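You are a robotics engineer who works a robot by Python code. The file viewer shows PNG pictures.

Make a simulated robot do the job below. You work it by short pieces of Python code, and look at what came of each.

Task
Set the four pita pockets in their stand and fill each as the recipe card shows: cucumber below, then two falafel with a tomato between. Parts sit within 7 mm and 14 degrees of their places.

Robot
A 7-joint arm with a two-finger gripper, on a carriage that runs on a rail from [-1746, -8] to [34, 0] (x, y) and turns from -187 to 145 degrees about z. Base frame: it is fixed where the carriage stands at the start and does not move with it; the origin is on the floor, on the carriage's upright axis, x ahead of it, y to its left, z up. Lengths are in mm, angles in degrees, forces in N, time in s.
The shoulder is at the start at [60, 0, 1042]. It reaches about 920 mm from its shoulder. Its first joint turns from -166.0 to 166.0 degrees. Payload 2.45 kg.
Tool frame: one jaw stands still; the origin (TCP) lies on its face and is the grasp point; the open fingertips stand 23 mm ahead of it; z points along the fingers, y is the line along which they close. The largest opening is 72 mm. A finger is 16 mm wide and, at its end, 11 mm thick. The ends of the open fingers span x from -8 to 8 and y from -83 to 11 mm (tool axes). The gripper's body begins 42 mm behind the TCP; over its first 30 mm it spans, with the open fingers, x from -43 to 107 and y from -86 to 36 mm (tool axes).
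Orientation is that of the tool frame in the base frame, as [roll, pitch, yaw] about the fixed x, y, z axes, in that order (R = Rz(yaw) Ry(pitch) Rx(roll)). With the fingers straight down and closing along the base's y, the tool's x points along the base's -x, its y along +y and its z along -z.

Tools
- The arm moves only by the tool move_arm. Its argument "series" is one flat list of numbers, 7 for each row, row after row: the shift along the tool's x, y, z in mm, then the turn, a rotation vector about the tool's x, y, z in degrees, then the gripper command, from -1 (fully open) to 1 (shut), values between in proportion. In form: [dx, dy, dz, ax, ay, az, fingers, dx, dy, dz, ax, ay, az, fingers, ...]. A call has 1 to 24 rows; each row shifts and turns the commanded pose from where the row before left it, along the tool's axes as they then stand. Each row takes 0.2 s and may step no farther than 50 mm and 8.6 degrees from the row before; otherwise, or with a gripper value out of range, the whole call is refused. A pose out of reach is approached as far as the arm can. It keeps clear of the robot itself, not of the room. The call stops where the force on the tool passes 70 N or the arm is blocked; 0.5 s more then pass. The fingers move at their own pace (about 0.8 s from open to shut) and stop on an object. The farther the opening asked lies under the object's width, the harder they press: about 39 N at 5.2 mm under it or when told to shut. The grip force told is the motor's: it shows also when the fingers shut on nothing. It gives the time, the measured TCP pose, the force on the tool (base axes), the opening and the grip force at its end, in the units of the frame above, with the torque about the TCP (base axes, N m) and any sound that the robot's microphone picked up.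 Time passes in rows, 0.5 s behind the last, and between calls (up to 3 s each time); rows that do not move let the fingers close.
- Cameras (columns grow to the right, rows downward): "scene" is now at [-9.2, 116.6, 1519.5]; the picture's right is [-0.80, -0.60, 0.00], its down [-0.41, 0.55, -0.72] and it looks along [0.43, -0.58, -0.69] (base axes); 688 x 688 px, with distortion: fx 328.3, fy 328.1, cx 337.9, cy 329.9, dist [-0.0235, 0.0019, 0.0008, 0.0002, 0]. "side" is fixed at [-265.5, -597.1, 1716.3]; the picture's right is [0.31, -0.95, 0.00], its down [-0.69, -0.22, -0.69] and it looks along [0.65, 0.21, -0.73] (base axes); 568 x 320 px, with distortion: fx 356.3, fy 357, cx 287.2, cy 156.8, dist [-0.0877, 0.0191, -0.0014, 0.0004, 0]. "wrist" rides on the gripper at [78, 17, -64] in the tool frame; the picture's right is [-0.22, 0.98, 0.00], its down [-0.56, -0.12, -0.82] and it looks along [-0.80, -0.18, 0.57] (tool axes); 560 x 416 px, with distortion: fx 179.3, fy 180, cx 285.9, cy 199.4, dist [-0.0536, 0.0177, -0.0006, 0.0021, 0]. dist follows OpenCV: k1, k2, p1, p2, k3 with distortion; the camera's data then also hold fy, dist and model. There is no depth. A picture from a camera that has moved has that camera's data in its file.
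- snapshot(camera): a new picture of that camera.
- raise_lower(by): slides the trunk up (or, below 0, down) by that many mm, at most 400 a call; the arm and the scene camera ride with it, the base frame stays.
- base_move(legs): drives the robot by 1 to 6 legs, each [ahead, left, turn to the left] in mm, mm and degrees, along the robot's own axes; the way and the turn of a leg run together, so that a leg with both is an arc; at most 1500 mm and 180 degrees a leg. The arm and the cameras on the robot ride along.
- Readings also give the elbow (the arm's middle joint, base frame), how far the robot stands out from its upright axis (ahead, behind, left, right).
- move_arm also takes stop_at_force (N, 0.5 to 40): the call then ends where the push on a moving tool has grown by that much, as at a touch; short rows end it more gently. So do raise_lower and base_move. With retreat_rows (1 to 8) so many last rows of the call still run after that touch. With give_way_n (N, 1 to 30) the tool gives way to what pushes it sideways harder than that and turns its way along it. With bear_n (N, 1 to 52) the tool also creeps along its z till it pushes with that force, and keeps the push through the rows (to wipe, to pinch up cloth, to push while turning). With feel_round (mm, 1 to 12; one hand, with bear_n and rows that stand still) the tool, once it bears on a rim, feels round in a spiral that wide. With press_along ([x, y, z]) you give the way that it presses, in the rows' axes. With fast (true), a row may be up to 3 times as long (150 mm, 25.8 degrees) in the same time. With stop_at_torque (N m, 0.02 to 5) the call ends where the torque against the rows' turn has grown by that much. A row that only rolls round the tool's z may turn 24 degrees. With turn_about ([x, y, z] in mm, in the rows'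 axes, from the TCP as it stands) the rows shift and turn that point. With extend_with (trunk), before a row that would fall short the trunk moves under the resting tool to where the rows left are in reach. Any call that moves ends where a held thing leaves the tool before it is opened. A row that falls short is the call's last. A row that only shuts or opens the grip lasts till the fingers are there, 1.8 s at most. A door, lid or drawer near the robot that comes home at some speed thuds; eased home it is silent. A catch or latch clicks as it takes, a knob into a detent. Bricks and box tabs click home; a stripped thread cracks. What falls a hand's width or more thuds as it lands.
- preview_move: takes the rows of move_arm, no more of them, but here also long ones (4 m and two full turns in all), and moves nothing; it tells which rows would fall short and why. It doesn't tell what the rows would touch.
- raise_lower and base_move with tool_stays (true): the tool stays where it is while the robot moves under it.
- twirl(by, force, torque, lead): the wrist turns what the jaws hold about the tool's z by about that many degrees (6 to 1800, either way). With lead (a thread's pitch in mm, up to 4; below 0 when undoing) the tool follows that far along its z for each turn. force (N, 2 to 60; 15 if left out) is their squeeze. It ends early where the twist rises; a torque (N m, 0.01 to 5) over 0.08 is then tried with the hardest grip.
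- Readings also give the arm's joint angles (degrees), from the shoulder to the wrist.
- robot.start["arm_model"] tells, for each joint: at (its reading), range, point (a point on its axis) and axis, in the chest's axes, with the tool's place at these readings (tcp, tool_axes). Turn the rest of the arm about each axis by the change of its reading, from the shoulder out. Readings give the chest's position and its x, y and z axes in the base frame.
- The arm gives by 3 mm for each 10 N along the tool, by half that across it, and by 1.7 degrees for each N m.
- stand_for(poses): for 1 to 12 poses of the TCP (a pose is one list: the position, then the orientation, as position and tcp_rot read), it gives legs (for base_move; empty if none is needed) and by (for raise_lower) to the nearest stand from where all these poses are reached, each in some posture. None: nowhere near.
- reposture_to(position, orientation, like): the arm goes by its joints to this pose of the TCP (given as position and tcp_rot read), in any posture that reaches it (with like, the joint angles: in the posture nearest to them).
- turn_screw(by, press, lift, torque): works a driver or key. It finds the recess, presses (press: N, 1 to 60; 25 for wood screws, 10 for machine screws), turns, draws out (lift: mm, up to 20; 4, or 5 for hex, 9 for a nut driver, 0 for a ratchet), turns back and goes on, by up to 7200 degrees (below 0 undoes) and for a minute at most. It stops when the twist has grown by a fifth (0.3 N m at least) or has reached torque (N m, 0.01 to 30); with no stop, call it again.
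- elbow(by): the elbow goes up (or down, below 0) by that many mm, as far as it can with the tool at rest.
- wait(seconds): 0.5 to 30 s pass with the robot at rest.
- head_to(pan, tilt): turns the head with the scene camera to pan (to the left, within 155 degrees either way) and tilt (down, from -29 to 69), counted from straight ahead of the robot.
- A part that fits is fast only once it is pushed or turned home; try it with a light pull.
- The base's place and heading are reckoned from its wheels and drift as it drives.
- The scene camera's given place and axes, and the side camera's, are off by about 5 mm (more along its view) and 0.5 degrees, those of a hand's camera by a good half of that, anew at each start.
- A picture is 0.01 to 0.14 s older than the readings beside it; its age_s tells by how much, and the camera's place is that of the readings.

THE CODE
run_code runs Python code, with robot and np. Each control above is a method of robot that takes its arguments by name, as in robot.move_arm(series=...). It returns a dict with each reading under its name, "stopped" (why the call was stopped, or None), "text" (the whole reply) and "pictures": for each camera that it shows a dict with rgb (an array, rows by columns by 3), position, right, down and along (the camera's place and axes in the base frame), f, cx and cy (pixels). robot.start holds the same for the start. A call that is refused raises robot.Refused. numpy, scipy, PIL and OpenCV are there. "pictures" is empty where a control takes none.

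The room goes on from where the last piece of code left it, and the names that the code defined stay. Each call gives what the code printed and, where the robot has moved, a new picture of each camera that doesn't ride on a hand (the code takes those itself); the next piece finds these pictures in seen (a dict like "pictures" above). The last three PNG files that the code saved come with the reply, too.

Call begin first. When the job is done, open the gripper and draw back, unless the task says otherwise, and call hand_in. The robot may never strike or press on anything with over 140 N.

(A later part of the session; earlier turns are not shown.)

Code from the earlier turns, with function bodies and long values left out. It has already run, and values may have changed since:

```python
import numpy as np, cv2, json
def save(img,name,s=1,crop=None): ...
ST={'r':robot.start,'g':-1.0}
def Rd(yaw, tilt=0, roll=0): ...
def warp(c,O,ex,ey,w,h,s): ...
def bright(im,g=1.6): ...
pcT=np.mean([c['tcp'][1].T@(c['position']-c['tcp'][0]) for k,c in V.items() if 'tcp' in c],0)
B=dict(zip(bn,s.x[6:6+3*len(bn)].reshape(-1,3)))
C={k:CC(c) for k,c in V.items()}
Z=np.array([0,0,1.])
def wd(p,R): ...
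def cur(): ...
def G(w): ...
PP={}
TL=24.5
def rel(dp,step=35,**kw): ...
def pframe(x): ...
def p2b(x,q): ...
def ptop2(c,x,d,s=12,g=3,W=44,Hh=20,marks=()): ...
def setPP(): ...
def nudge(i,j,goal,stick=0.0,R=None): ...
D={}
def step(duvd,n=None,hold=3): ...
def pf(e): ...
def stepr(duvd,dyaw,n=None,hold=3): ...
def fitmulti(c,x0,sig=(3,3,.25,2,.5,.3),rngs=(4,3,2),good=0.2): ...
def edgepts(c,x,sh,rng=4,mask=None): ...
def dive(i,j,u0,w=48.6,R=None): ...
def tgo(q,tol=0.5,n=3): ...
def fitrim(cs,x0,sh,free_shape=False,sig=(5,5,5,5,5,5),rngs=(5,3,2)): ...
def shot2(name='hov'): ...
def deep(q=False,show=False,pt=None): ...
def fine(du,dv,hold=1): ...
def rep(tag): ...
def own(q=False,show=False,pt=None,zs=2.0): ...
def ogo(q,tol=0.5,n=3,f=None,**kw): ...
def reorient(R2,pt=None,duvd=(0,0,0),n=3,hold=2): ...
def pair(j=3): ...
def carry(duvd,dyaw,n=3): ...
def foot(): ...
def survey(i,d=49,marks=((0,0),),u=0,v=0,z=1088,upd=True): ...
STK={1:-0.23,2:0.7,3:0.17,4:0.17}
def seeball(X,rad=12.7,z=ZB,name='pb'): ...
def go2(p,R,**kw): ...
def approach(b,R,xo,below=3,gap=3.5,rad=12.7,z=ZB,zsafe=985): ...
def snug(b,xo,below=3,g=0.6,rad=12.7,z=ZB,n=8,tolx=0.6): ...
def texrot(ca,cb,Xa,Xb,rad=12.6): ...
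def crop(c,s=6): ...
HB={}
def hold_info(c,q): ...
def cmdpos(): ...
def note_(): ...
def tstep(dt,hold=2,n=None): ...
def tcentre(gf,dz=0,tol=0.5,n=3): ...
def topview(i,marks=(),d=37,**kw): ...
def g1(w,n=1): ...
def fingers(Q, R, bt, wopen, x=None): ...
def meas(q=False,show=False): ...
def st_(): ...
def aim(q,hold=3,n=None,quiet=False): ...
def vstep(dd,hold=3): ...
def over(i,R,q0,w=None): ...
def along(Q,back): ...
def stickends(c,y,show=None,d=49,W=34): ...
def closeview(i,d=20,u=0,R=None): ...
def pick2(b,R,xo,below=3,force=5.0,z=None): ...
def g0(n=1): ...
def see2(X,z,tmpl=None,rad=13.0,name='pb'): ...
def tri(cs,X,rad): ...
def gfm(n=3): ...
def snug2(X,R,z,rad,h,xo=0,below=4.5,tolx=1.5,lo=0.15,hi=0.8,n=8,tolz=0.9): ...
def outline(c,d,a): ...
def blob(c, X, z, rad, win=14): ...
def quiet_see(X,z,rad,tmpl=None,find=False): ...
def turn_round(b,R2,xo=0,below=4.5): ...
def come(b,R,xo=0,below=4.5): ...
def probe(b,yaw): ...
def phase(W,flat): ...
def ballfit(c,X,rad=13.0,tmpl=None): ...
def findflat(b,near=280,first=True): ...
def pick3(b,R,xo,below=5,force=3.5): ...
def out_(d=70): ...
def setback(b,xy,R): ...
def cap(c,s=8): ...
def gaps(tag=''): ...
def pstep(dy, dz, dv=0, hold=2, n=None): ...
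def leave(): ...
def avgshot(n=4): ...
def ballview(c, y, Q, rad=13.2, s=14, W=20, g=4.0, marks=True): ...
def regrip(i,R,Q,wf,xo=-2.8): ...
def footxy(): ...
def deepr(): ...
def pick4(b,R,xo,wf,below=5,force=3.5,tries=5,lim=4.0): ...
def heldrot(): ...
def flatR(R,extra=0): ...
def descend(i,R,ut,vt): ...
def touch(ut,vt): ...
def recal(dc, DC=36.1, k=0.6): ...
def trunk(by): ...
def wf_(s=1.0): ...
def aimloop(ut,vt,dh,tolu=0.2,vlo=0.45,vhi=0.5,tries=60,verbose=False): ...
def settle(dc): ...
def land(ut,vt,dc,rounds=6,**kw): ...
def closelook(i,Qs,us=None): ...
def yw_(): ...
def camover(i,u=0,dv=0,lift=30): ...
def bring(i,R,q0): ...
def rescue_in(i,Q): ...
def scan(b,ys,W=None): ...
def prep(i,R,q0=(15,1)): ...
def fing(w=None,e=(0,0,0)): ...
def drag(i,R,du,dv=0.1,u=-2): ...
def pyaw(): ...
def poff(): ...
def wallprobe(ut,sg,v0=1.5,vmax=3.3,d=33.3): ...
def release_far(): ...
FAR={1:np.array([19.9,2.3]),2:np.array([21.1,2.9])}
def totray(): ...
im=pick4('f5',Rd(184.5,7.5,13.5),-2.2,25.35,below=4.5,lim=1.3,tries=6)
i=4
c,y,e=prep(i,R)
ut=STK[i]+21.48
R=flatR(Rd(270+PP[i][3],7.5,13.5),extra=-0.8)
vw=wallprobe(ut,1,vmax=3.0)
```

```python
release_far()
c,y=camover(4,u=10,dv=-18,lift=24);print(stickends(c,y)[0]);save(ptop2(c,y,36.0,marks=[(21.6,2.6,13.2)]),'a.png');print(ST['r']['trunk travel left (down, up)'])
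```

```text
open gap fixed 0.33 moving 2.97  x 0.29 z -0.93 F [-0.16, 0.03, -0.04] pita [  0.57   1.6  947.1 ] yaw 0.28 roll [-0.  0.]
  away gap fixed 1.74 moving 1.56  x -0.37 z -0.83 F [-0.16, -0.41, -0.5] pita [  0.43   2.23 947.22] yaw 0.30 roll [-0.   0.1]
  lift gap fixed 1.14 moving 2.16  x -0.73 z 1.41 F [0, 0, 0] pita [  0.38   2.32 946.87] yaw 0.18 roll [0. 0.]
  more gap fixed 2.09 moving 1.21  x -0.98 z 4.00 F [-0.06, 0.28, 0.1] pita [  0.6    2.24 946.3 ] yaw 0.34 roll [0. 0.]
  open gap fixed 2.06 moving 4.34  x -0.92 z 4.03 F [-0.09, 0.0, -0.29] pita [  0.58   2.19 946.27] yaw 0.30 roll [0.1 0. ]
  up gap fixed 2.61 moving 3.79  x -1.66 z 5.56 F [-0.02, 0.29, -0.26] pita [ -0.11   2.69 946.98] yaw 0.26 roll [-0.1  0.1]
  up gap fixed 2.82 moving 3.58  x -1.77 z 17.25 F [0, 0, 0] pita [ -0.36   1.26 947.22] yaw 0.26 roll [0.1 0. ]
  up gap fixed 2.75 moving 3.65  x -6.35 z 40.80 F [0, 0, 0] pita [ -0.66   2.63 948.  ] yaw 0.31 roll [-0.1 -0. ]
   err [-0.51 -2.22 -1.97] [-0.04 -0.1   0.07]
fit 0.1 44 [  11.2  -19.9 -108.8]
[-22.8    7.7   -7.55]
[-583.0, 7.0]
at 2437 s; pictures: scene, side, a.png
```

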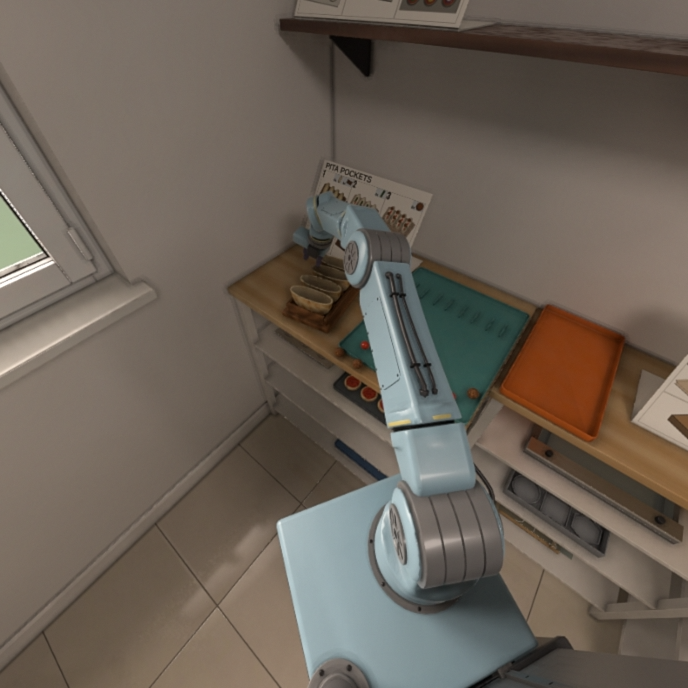

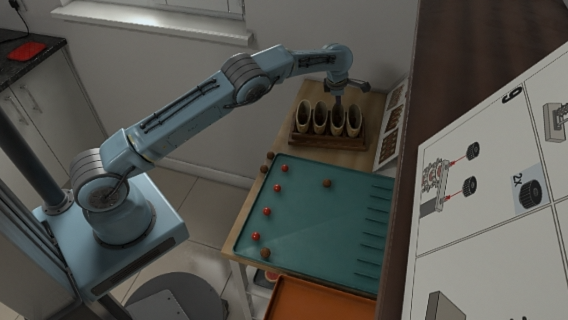

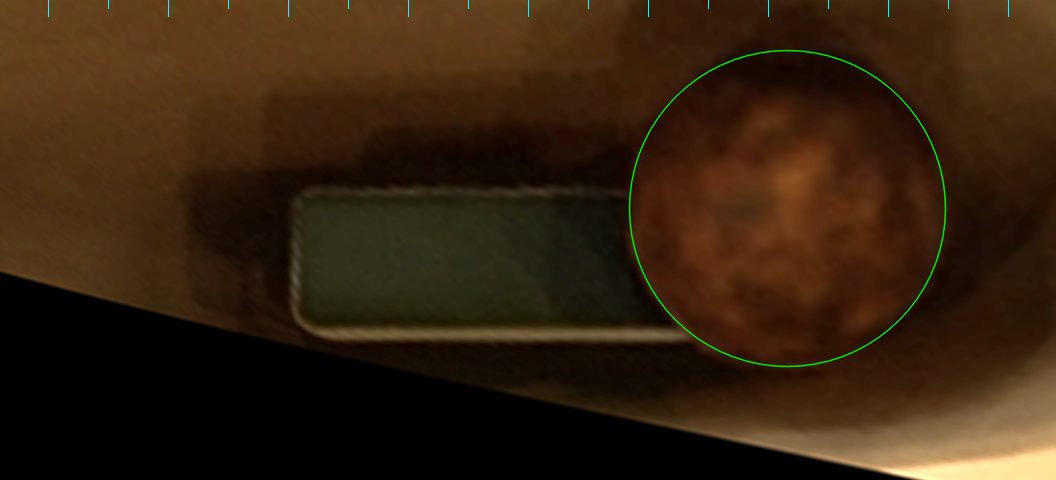

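```python
FAR[4]=np.array([21.4,2.6]);trunk(-14);totray()
come('f3',Rd(150));W3=scan('f3',(110,125,140,155,170,185,200,215,230))
```

```text
err [ 0.05 -1.78  1.24] [0.1  0.36 0.  ]
  yaw 110 width 24.08 before [  0.1 -14.   20. ] after [  0.7 -12.9  20. ]
  yaw 125 width 24.58 before [  0.2 -13.1  20.5] after [  0.5 -13.5  20.5]
  yaw 140 width 25.06 before [  1.2 -13.5  20.4] after [  1.3 -12.7  20.4]
  yaw 155 width 25.48 before [ -0.1 -13.4  20.1] after [ -0.3 -13.3  20.1]
  yaw 170 width 24.99 before [  0.6 -14.   20.3] after [  0.2 -13.   20.3]
  yaw 185 width 24.98 before [  0.  -13.9  19.8] after [ -0.5 -13.4  19.8]
  yaw 200 width 24.95 before [  0.8 -14.   19.7] after [  0.1 -12.9  19.7]
  yaw 215 width 24.91 before [  0.2 -13.6  20.2] after [  0.  -13.3  20.2]
  yaw 230 width 24.93 before [  0.2 -13.6  19.6] after [ -0.1 -13.5  19.6]
at 2508 s; pictures: scene, side
```

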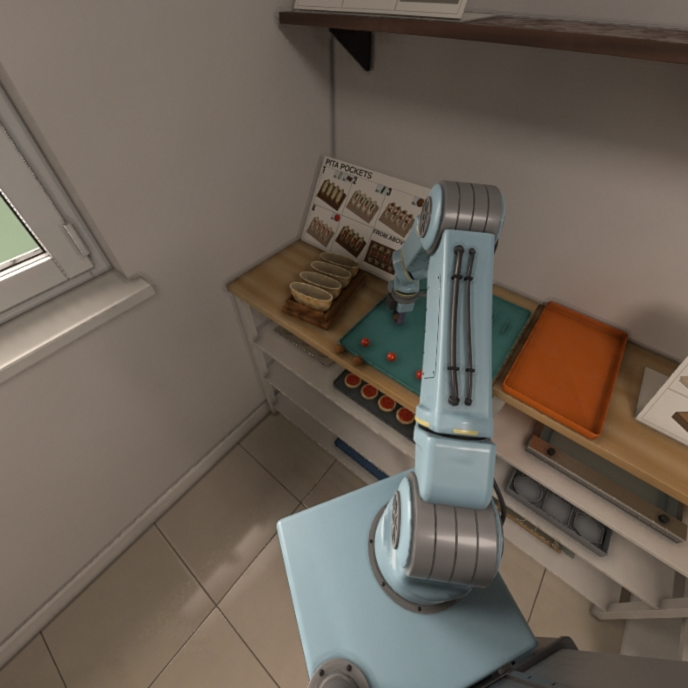

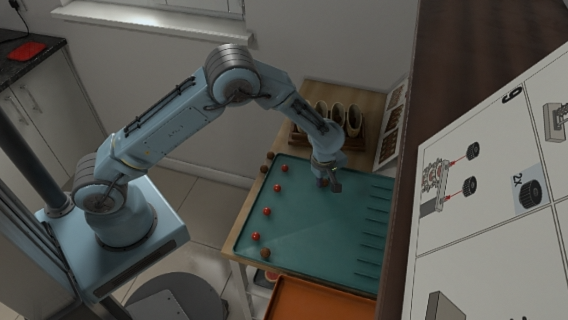

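```python
turn_round('f3',Rd(170));turn_round('f3',Rd(115));W3=scan('f3',(106,96,86,76,64),W3)
```

```text
yaw 106 width 24.19 before [  0.3 -13.5  20. ] after [ -0.3 -12.2  20. ]
  yaw 96 width 24.04 before [  0.7 -13.8  20.1] after [ -0.4 -12.6  20.1]
  yaw 86 width 24.07 before [  0.5 -13.8  19.9] after [ -0.3 -12.6  19.9]
  yaw 76 width 24.80 before [ -0.5 -13.6  20.5] after [ -1.  -13.   20.5]
  yaw 64 width 25.42 before [ -0.3 -13.9  20.2] after [ -0.  -13.5  20.2]
at 2546 s; pictures: scene, side
```

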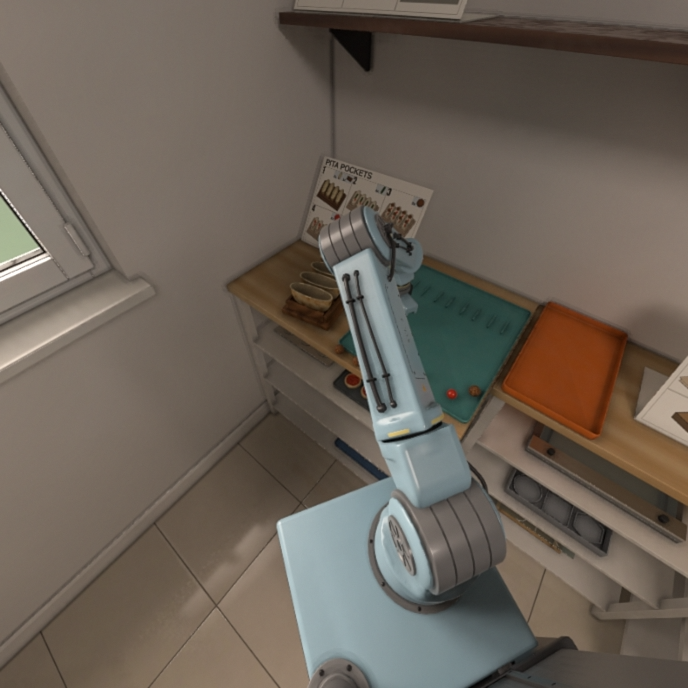

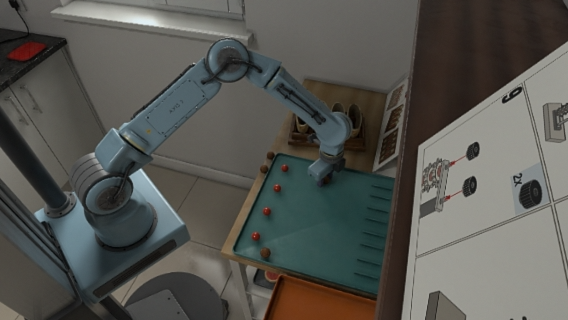

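```python
im=pick4('f3',Rd(117.5,7.5,-5),-2.2,24.4,below=4.5,lim=1.5,tries=6);save(im,'a.png');print(HB['rot'],HB['w'])
for i_ in (1,2,3,4):
    D['i']=i_;R=flatR(Rd(270+PP[i_][3],7.5,-5));Q=[-21.6,2.6,36];print(i_,round(wd(p2b(PP[i_],Q)-R@HB['bt'],R)),round(wd(p2b(PP[i_],[-21.6,2.6,-45])-R@HB['bt'],R)),fingers(Q,R,HB['bt'],HB['w']+3.3))
```

```text
gf 2.4 width 24.25 before [ -2.72 -13.33  19.78] [-0.1 -0.4 -0.6] held [ -2.95 -12.64  19.81] [ 0.2 -0.1  0. ]
bt [ -2.95 -12.82  19.81]
[ 0.2 -0.1  0. ] 24.253333333333334
1 613 622 {'fix': (np.float64(2.0), array([-45.7,  -8.6,  37.1]), 'lowest', np.float64(40.1)), 'mov': (np.float64(7.3), array([ 3.6, -9.2, 41.5]), 'lowest', np.float64(43.6))}
2 653 661 {'fix': (np.float64(2.0), array([-45.7,  -8.6,  37.1]), 'lowest', np.float64(40.1)), 'mov': (np.float64(7.3), array([ 3.6, -9.2, 41.5]), 'lowest', np.float64(43.6))}
3 695 702 {'fix': (np.float64(2.0), array([-45.7,  -8.6,  37.1]), 'lowest', np.float64(40.1)), 'mov': (np.float64(7.3), array([ 3.6, -9.2, 41.5]), 'lowest', np.float64(43.6))}
4 736 743 {'fix': (np.float64(2.0), array([-45.7,  -8.6,  37.1]), 'lowest', np.float64(40.1)), 'mov': (np.float64(7.3), array([ 3.6, -9.2, 41.5]), 'lowest', np.float64(43.6))}
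at 2554 s; pictures: scene, side, a.png
```

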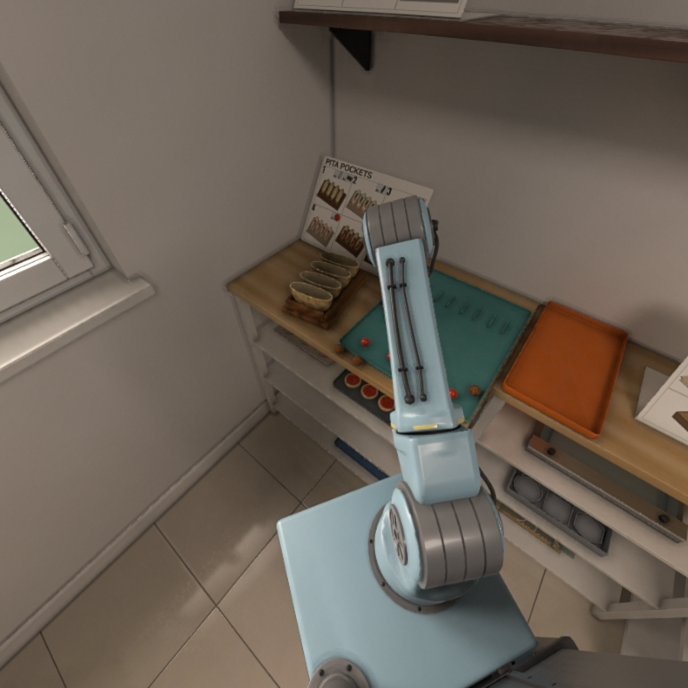

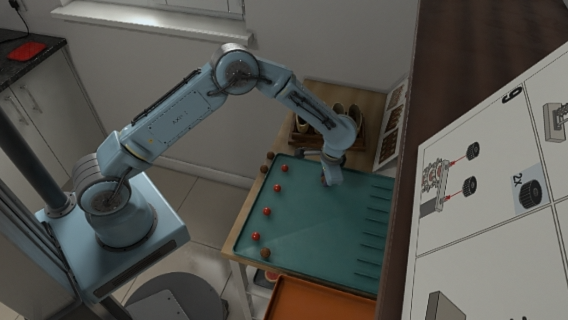

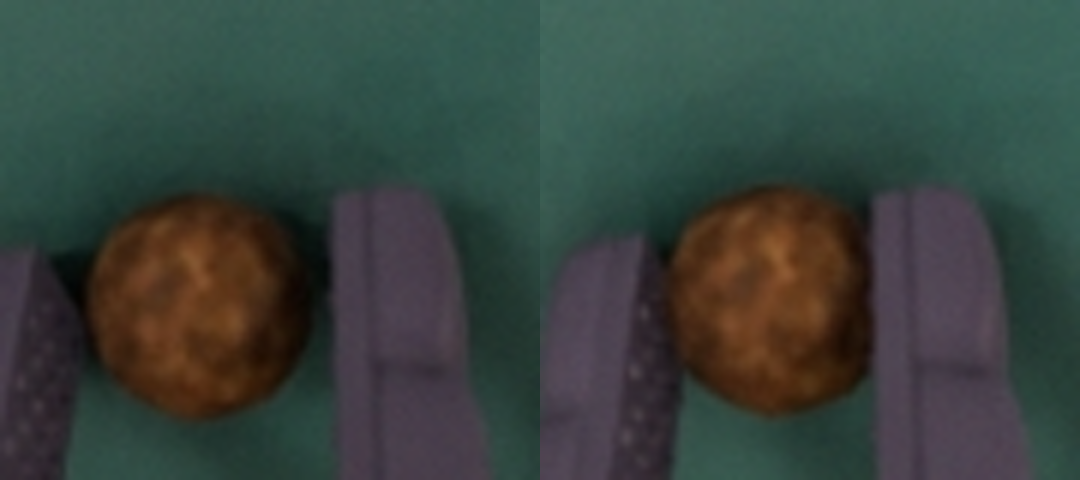

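```python
i=2;R=flatR(Rd(270+PP[i][3],7.5,-5));bring(i,R,(-20,1));c,y=camover(i,u=-8,dv=-20,lift=26);e=stickends(c,y)[0];print(e);save(ptop2(c,y,36.0,marks=[(*FAR[i],13.2)]),'a.png')
ut=e[0]+23.1-21.4;print(ut,ST['r']['trunk travel left (down, up)'])
descend(i,R,ut,1.7);print(fing(HB['w']+3.3,[0,0,5]))
```

```text
turn in grip (array([-0.3, -0.3, -0.7]), 0.92) 1.9
fit 0.11 68 [  -5.4  -20.8 -124. ]
[-23.7   7.7  -8. ]
-21.999999999999996 [-569.0, 21.0]
turn in grip (array([-0. , -0.4, -0.8]), 0.92) 2.2
  aim [-21.67   1.2   27.  ] ball [-21.83   1.84  27.67] F [-0.06, -0.52, 0.13] pita [2.27 0.9 ] yaw 0.17 roll [-0.3 -0.1]
  aim [-21.82   1.7   31.  ] ball [-21.8    1.86  30.92] F [-0.14, -0.2, 0.14] pita [2.23 0.92] yaw 0.21 roll [-0.3 -0.2]
{'fix': (1.3, [-45.9, -9.3, 37.0], 40.1), 'mov': (6.6, [3.4, -9.9, 41.4], 43.5)}
at 2577 s; pictures: scene, side, a.png
```

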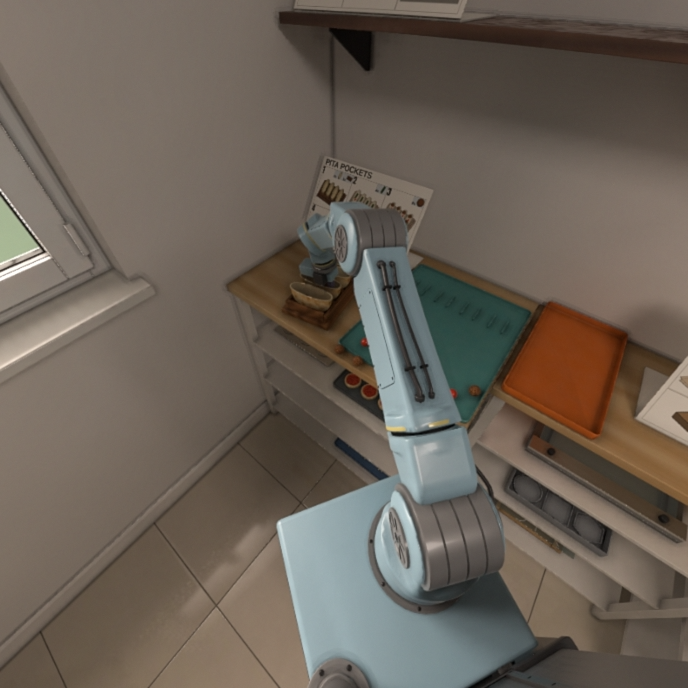

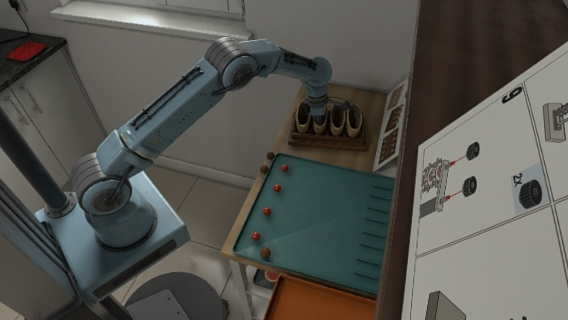

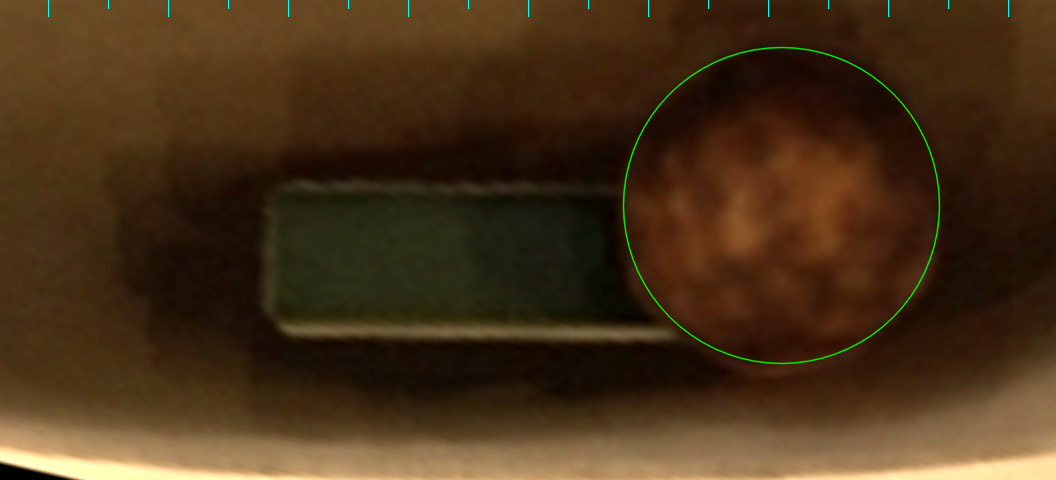

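```python
ut=-21.85
vw=wallprobe(ut,1,v0=1.8,vmax=3.0);print(vw)
```

```text
aim [-21.85   2.2   33.3 ] ball [-21.3    3.04  32.92] F [-0.21, 0.06, -0.09] pita [2.24 0.99] yaw 0.04 roll [-0.4 -0.1]
no wall
None
at 2579 s; pictures: scene, side
```

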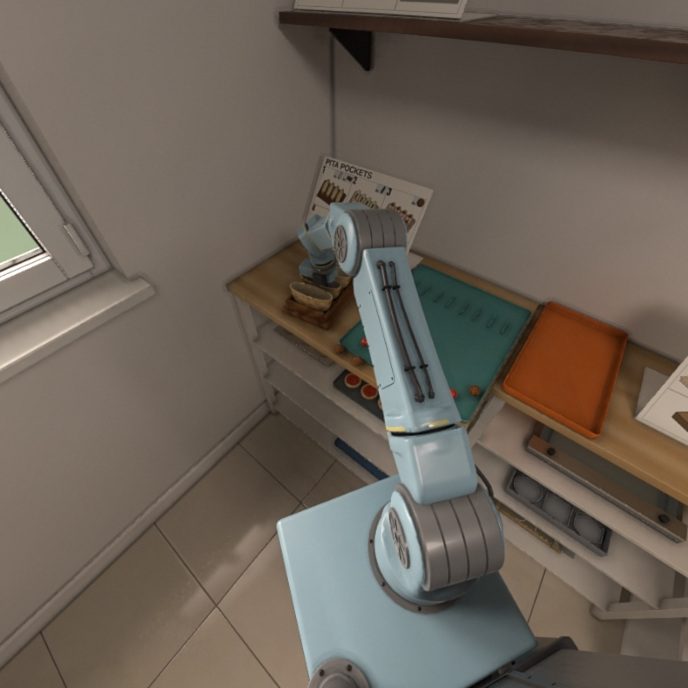

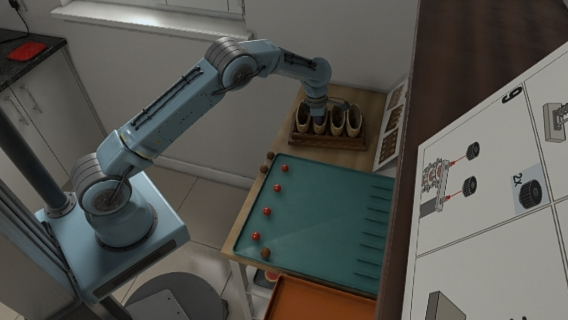

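```python
land(ut,2.25,35.9,tolu=0.15,vlo=0.3,vhi=0.35);print(fing(HB['w']+3.3))
```

```text
down after 16 [-21.76   1.95  36.25] F [-0.01, 0.07, 0.53] pita [2.23 1.15] yaw -0.31 roll [-0.4 -0.2]
{'fix': (1.2, [-45.8, -9.4, 37.3], 40.4), 'mov': (6.8, [3.5, -9.7, 41.7], 43.8)}
at 2598 s; pictures: scene, side
```

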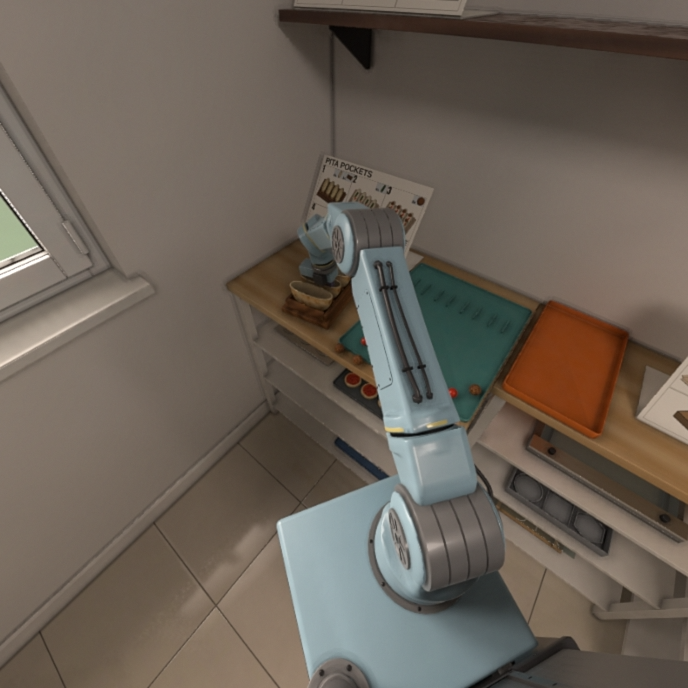

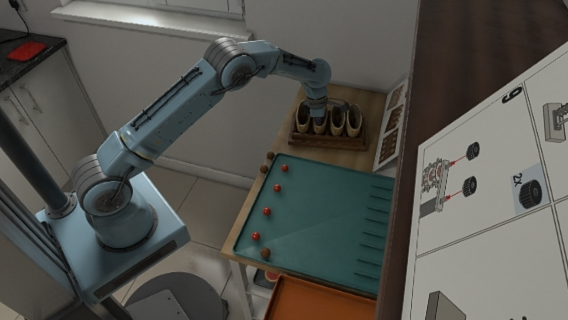

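```python
wf_(2.5);meas()
for k in range(3):
    if D['F'][2]>0.3:break
    trunk(1.0);trunk(-1.3);wf_(2.0);meas()
def release_near():
    HB['rest']=D['tx'].copy();w=HB['w']+3.3
    ST['g']=G(w);g0(4);e=gaps('open')
    R=C['hov']['tcp'][1];vc=(D['tx']+pframe(D['x'])[1].T@R@(np.array([0,11,TL])-HB['bt']))[1]
    step([-0.9,float(np.clip(-vc,-1,1))*0.8,0],n=2,hold=2);e=gaps('away')
    for k in range(4):
        if -e[1]<0.6: step([-0.5,0,-0.1],n=1,hold=2);e=gaps('away')
    print(fing(w))
    trunk(4.0);gaps('lift');trunk(min(10,ST['r']['trunk travel left (down, up)'][1]-1));e=gaps('lift')
    step([0.4,0,-12],n=3,hold=1);gaps('up');step([0,0,-22],n=4,hold=1);gaps('up');leave()
assert abs(D['tx'][0]-ut)<0.3
release_near()
c,y=camover(2,u=-10,dv=-18,lift=24);save(ptop2(c,y,36.0,marks=[(*FAR[2],13.2),(-21.75,2.0,13.2)]),'a.png');print(ST['r']['trunk travel left (down, up)'])
```

```text
ball [-21.8    2.01  36.29] F [-0.02, 0.02, 0.83] pita [2.28 1.11] yaw -0.26 roll [-0.4 -0.1]
  open gap fixed -0.01 moving 3.31  x -0.03 z 0.05 F [-0.03, 0.19, 0.23] pita [2.28 1.11] yaw -0.35 roll [-0.3 -0.1]
  away gap fixed 1.73 moving 1.57  x 0.71 z -0.32 F [-0.05, 0.17, -0.29] pita [2.33 1.01] yaw -0.09 roll [-0.3  0. ]
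{'fix': (0.9, [-47.7, -8.6, 37.6], 40.7), 'mov': (7.0, [17.7, 13.0, -0.7], 44.1)}
  lift gap fixed 2.02 moving 1.28  x 0.03 z 3.64 F [0, 0, 0] pita [2.22 1.09] yaw -0.28 roll [-0.4 -0.1]
  lift gap fixed 2.93 moving 0.37  x -1.12 z 12.52 F [0, 0, 0] pita [2.36 1.11] yaw -0.29 roll [-0.4 -0.1]
  up gap fixed 3.01 moving 0.29  x -2.81 z 26.09 F [0, 0, 0] pita [2.24 1.15] yaw -0.30 roll [-0.4 -0.2]
  up gap fixed 6.76 moving -3.46  x -6.65 z 47.61 F [0, 0, 0] pita [2.14 1.04] yaw -0.26 roll [-0.6 -0.1]
fit 0.14 72 [  -8.9  -19.7 -122.4]
[-579.0, 11.0]
at 2610 s; pictures: scene, side, a.png
```

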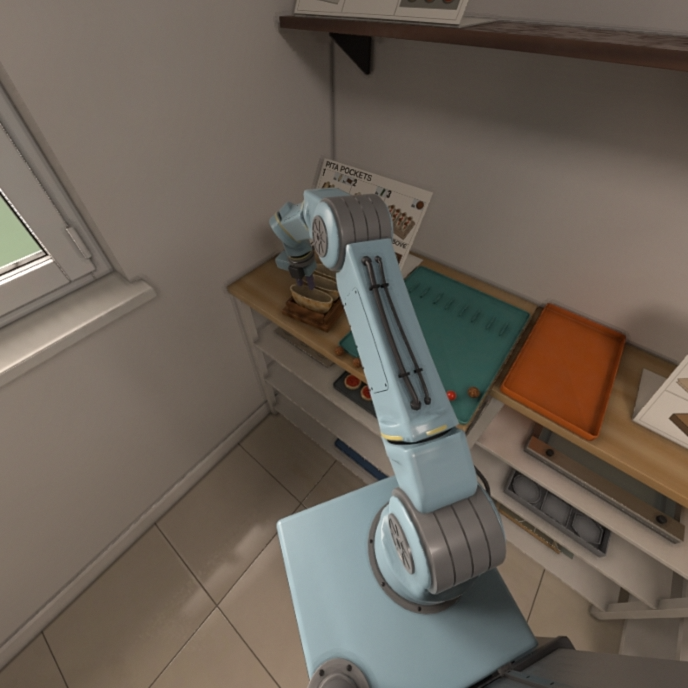

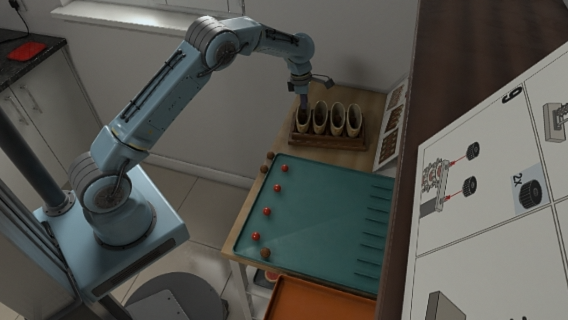

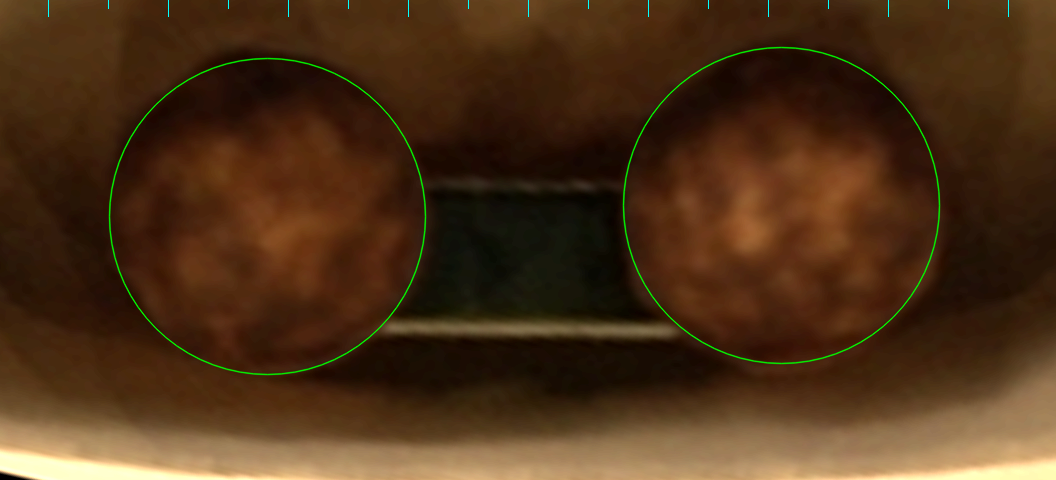

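```python
NEAR={2:np.array([-21.4,2.6])};trunk(-10);totray()
ims=[]
def ortho(c,X,z,W=60,s=5):
    im=bright(warp(c,np.array([X[0]-W,X[1]+W,z]),np.array([1.,0,0]),np.array([0,-1.,0]),2*W,2*W,s),1.5)
    for k in range(-W,W+1,10):
        cv2.line(im,((k+W)*s,0),((k+W)*s,8),(0,255,255),1);cv2.line(im,(0,(k+W)*s),(8,(k+W)*s),(0,255,255),1)
    cv2.drawMarker(im,(W*s,W*s),(0,255,0),0,14,1);return im
R=Rd(270,20)
for X in ([444,-301],[139.5,-405]):
    t=np.array([X[0],X[1]-15,1075])-R@pcT;go2(t,R,w=33);c=shot2('L%d'%len(ims));print(c['position'].round(1),cur()[0].round(1));ims.append(ortho(c,X,876))
save(np.hstack(ims),'a.png')
```

```text
[ 444.9 -325.  1079.9] [ 460.3 -266.2  988.7]
   err [2.94 0.59 0.4 ] [-0.07  0.   -0.14]
[ 144.4 -428.3 1079.4] [ 159.8 -369.5  988.3]
at 2617 s; pictures: scene, side, a.png
```

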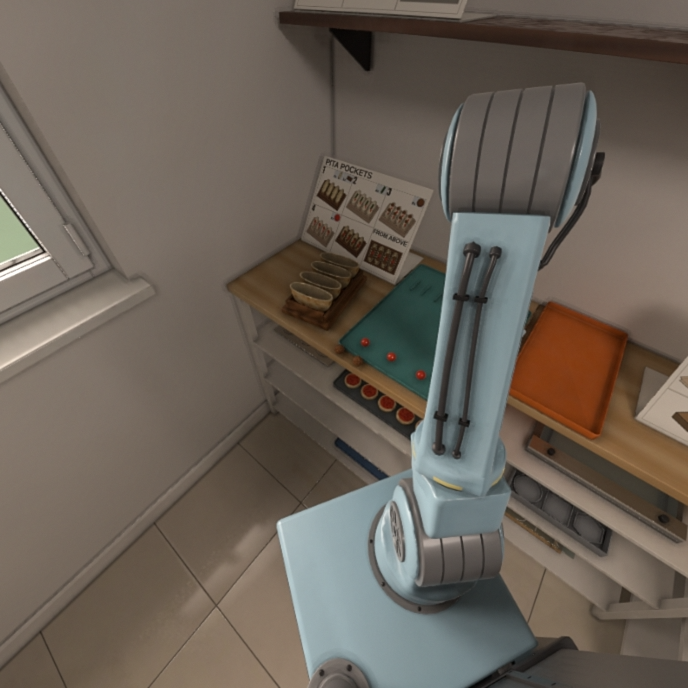

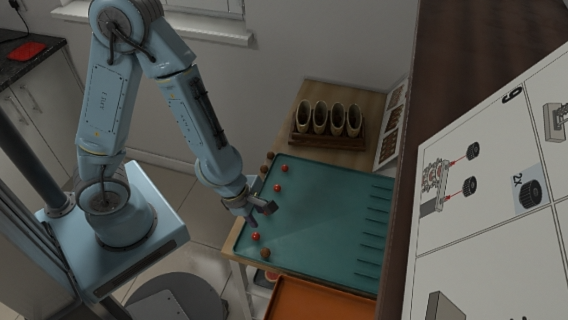

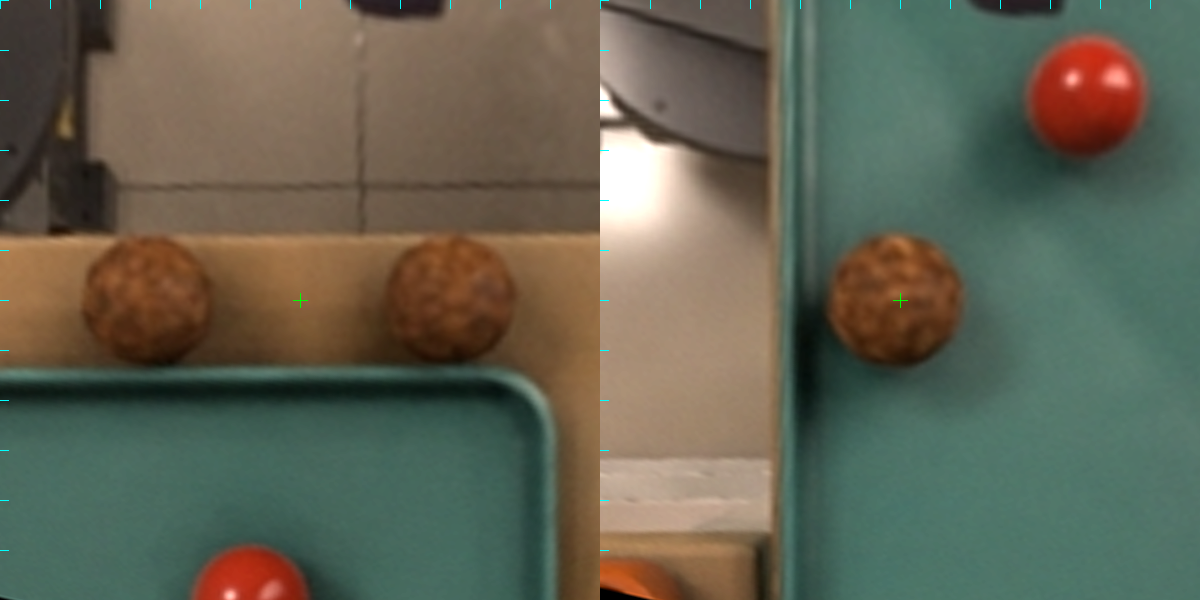

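```python
B['f8']=np.array([138.9,-405,876.3]);B['f2']=np.array([413.7,-301,874.5]);B['f1']=np.array([474.0,-300.7,874.5])
go2([200,-420,1000],Rd(230));go2([160,-410,990],Rd(180))
come('f8',Rd(180));c=quiet_see(B['f8'],876.3,13.2);print(c['q'],c['n'],c['e']);save(crop(c),'a.png')
```

```text
[  0.67 -14.86  19.63] 54 0.14960382872146147
at 2625 s; pictures: scene, side, a.png
```

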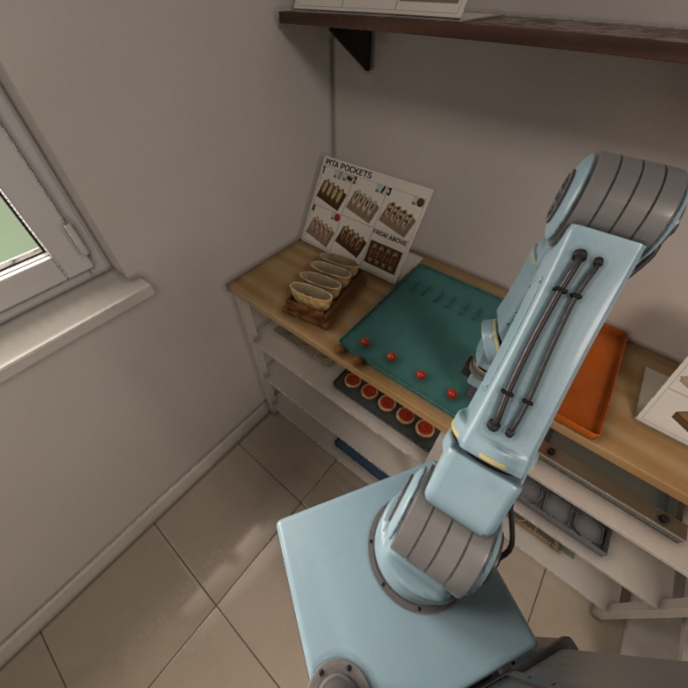

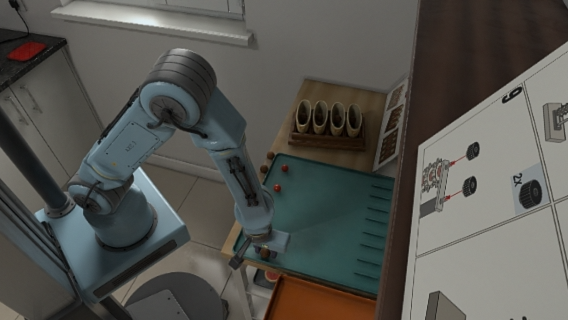

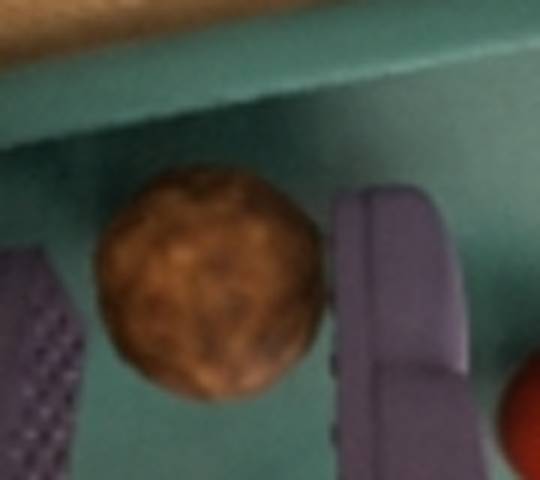

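```python
pick4('f8',Rd(180),0,24.8,force=4.5,lim=3);rel(10*Z,step=5,q=True);rel(70*Z,q=True)
setback('f8',(330,-490),flatR(Rd(200)))
ph,e,W=findflat('f8',near=215,first=False);print(ph,e,W)
```

```text
gf 6.2 width 25.03 before [ -0.35 -13.48  18.97] [-0.1 -0.4 -0.1] held [ -0.71 -13.16  18.97] [-1.4 -0.1  0.3]
gf 8.3 width 25.54 before [  0.44 -13.89  19.76] [0.3 0.6 0.2] held [ -0.1  -12.8   19.72] [-0.9 -0.7 -0.3]
gf 2.1 width 25.22 before [ -0.13 -13.9   19.72] [ 0.  -0.6  0.9] held [ -0.41 -13.34  19.72] [-0.5 -0.4 -0.2]
bt [ -0.41 -13.38  19.72]
   err [-0.47 -1.39 -1.4 ] [ 0.13 -0.01  0.  ]
set down [  1.9 -12.4  17. ] [ 328.7 -489.3  876.3] (array([-0. , -0.2,  0.1]), 0.79)
  yaw 185 width 24.86 before [ -0.6 -13.9  19.7] after [ -0.8 -13.   19.7]
  yaw 200 width 24.96 before [ -1.4 -13.4  19.7] after [ -1.  -13.4  19.7]
  yaw 215 width 24.05 before [ -0.2 -13.9  20.1] after [ -0.6 -12.3  20.1]
  yaw 173.5 width 23.77 before [ -0.9 -13.8  20.1] after [ -0.7 -12.3  20.1]
f8 flats at 38.5 0.25 -> 37.75 0.23
37.75 0.2291116862000588 {185: np.float64(24.86), 200: np.float64(24.96333333333333), 215: np.float64(24.05333333333333), np.float64(173.51): np.float64(23.766666666666666)}
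at 2686 s; pictures: scene, side
```

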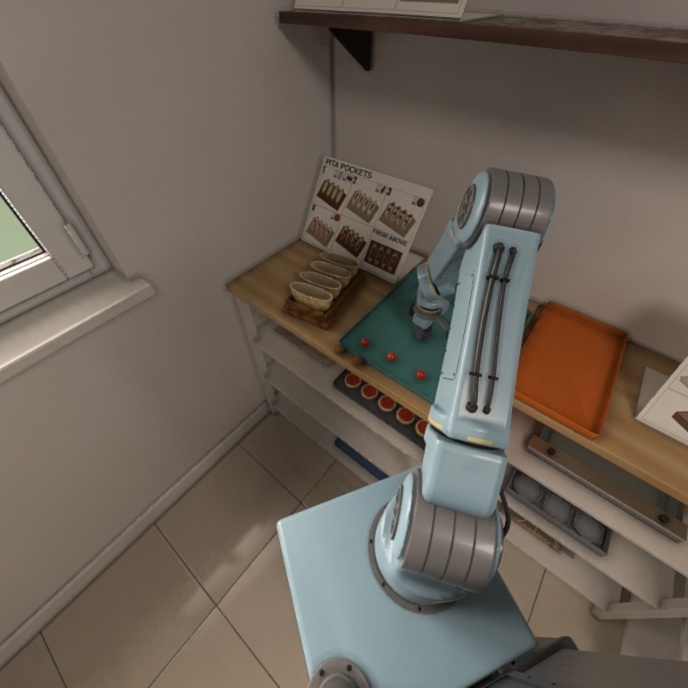

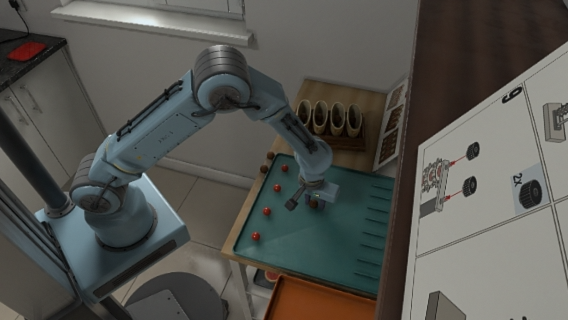

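```python
pick4('f8',Rd(195.3,7.5,-5),-2.0,25.3,below=4.5,force=4.5,lim=1.5,tries=6);print(HB['rot'],HB['w'])
def drag(i,R,du,dv=0.0,u=-2,v=-0.3):
    bring(i,R,(u,v));zt=pframe(PP[i])[1].T@R[:,2]
    for d in (-8,10,22,29,33.5):aim([u-(36-d)*0.4*zt[0],v,d],quiet=d<29)
    dc0=touch(u,v);u0=D['tx'][0];sg=np.sign(du)
    for k in range(6):
        dz=0.35 if D['F'][2]<0.7 else (0.0 if D['F'][2]<1.8 else -0.3)
        step([0.9*sg,dv,dz],n=2,hold=3)
        try: meas()
        except AssertionError: print('guard',D['tx'],D['F']);break
        if abs(D['tx'][0]-u0)>abs(du)-0.5:break
    trunk(3);meas(q=True);step([-0.8*sg,0,-20],n=4,hold=1);meas(q=True);leave();heldrot();trunk(-3)
    c,y=camover(i,u=-3,dv=-18,lift=26);e=stickends(c,y)[0];print('stick',e);return c,y,e
i=1;R=flatR(Rd(270+PP[i][3],7.5,-5));c,y,e=drag(1,R,2.6,u=-21.5,v=1.7);save(ptop2(c,y,36.0,marks=[(*FAR[1],13.2)]),'a.png')
```

```text
gf 7.4 width 25.69 before [ -2.19 -13.85  20.05] [ 0.4  0.2 -0.6] held [ -2.77 -12.8   20.06] [-2.4 -0.2 -1.7]
gf 1.9 width 25.35 before [ -1.65 -14.07  20.1 ] [-0.2 -0.2 -0.1] held [ -2.37 -13.12  20.09] [-3.  -0.6 -1.5]
gf 5.0 width 25.41 before [ -2.45 -13.51  20.26] [-0.2  0.2 -1.1] held [ -2.79 -12.7   20.28] [-2.1 -0.3 -1.5]
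gf 4.3 width 25.39 before [ -2.11 -13.94  20.13] [-0.1 -0.3 -0.3] held [ -2.72 -12.97  20.13] [-2.7 -0.4 -1. ]
gf 4.6 width 25.40 before [ -1.79 -13.83  19.73] [0.8 0.  0.9] held [ -2.46 -12.81  19.74] [-2.8 -0.4 -1.9]
gf 4.1 width 25.34 before [ -2.44 -13.69  19.88] [-1.1 -0.7 -0.9] held [ -2.9  -12.81  19.89] [-2.3 -0.4 -1.4]
Traceback (most recent call last):
  File "code248", line 2, in <module>
    pick4('f8',Rd(195.3,7.5,-5),-2.0,25.3,below=4.5,force=4.5,lim=1.5,tries=6);print(HB['rot'],HB['w'])
    ~~~~~^^^^^^^^^^^^^^^^^^^^^^^^^^^^^^^^^^^^^^^^^^^^^^^^^^^^^^^^^^^^^^^^^^^^^
  File "code176", line 13, in pick4
    else: raise Exception('no clean grip')
          ^^^^^^^^^^^^^^^^^^^^^^^^^^^^^^^^
Exception: no clean grip
at 2730 s; pictures: scene, side
```

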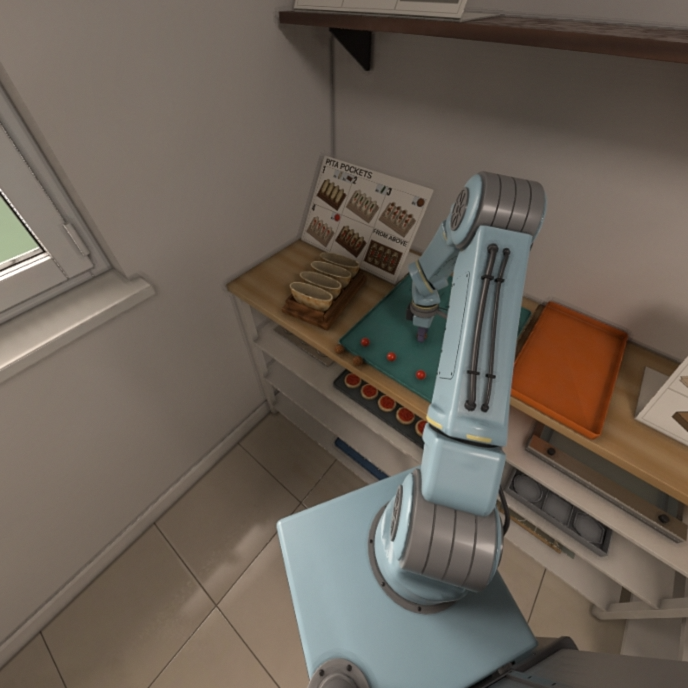

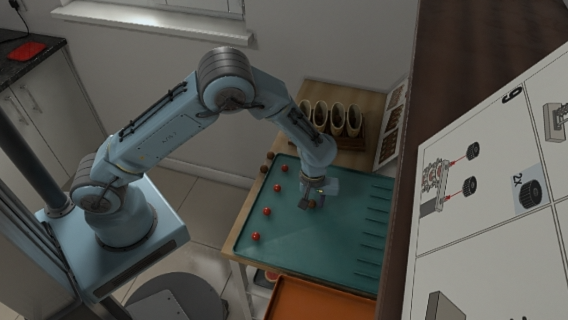

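```python
pick4('f8',Rd(195.3,7.5,-5),-2.0,25.38,below=4.5,force=4.5,lim=4,tries=4);print(HB['rot'],HB['w'])
def drag(i,R,du,dv=0.0,u=-2,v=-0.3):
    bring(i,R,(u,v));zt=pframe(PP[i])[1].T@R[:,2]
    for d in (-8,10,22,29,33.5):aim([u-(36-d)*0.4*zt[0],v,d],quiet=d<29)
    dc0=touch(u,v);u0=D['tx'][0];sg=np.sign(du)
    for k in range(6):
        dz=0.35 if D['F'][2]<0.7 else (0.0 if D['F'][2]<1.8 else -0.3)
        step([0.9*sg,dv,dz],n=2,hold=3)
        try: meas()
        except AssertionError: print('guard',D['tx'],D['F']);break
        if abs(D['tx'][0]-u0)>abs(du)-0.5:break
    trunk(3);meas(q=True);step([-0.8*sg,0,-20],n=4,hold=1);meas(q=True);leave();heldrot();trunk(-3)
    c,y=camover(i,u=-3,dv=-18,lift=26);e=stickends(c,y)[0];print('stick',e);return c,y,e
i=1;R=flatR(Rd(270+PP[i][3],7.5,-5));c,y,e=drag(1,R,2.6,u=-21.5,v=1.7);save(ptop2(c,y,36.0,marks=[(*FAR[1],13.2)]),'a.png')
```

```text
gf 4.1 width 25.33 before [ -1.75 -13.8   19.98] [ 0.   0.  -0.2] held [ -2.   -12.76  20.04] [-1.7 -0.3 -1.9]
bt [ -2.   -13.21  20.04]
[-1.7 -0.3 -1.9] 25.326666666666664
turn in grip (array([-0.1, -0.3, -1.1]), 0.83) 3.8
  aim [-21.34   1.7   29.  ] ball [-21.39   1.75  29.3 ] F [0.13, 0.58, 0.11] pita [-0.02  0.66] yaw 0.13 roll [-0.2 -0.1]
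  aim [-21.44   1.7   33.5 ] ball [-21.43   1.86  34.74] F [-0.26, 0.06, -0.14] pita [-0.06  0.61] yaw 0.18 roll [-0.3 -0.1]
touch [-21.69   2.37  35.88] F [-0.14, -0.32, 2.08] pita [-0.17  0.78] yaw -0.29 roll [-0.4 -0.1]
  ball [-21.71   2.4   35.92] F [0.26, -0.17, 2.43] pita [-0.18  0.81] yaw -0.27 roll [-0.5 -0.1]
guard [-20.63   2.37  36.04] [-1.21, -0.13, 3.09]
turn in grip (array([-0. , -0. , -0.9]), 0.83) 4.5
fit 0.12 61 [  -2.7  -19.1 -123.9]
stick [-23.5   6.7  -8.4]
at 2768 s; pictures: scene, side, a.png
```

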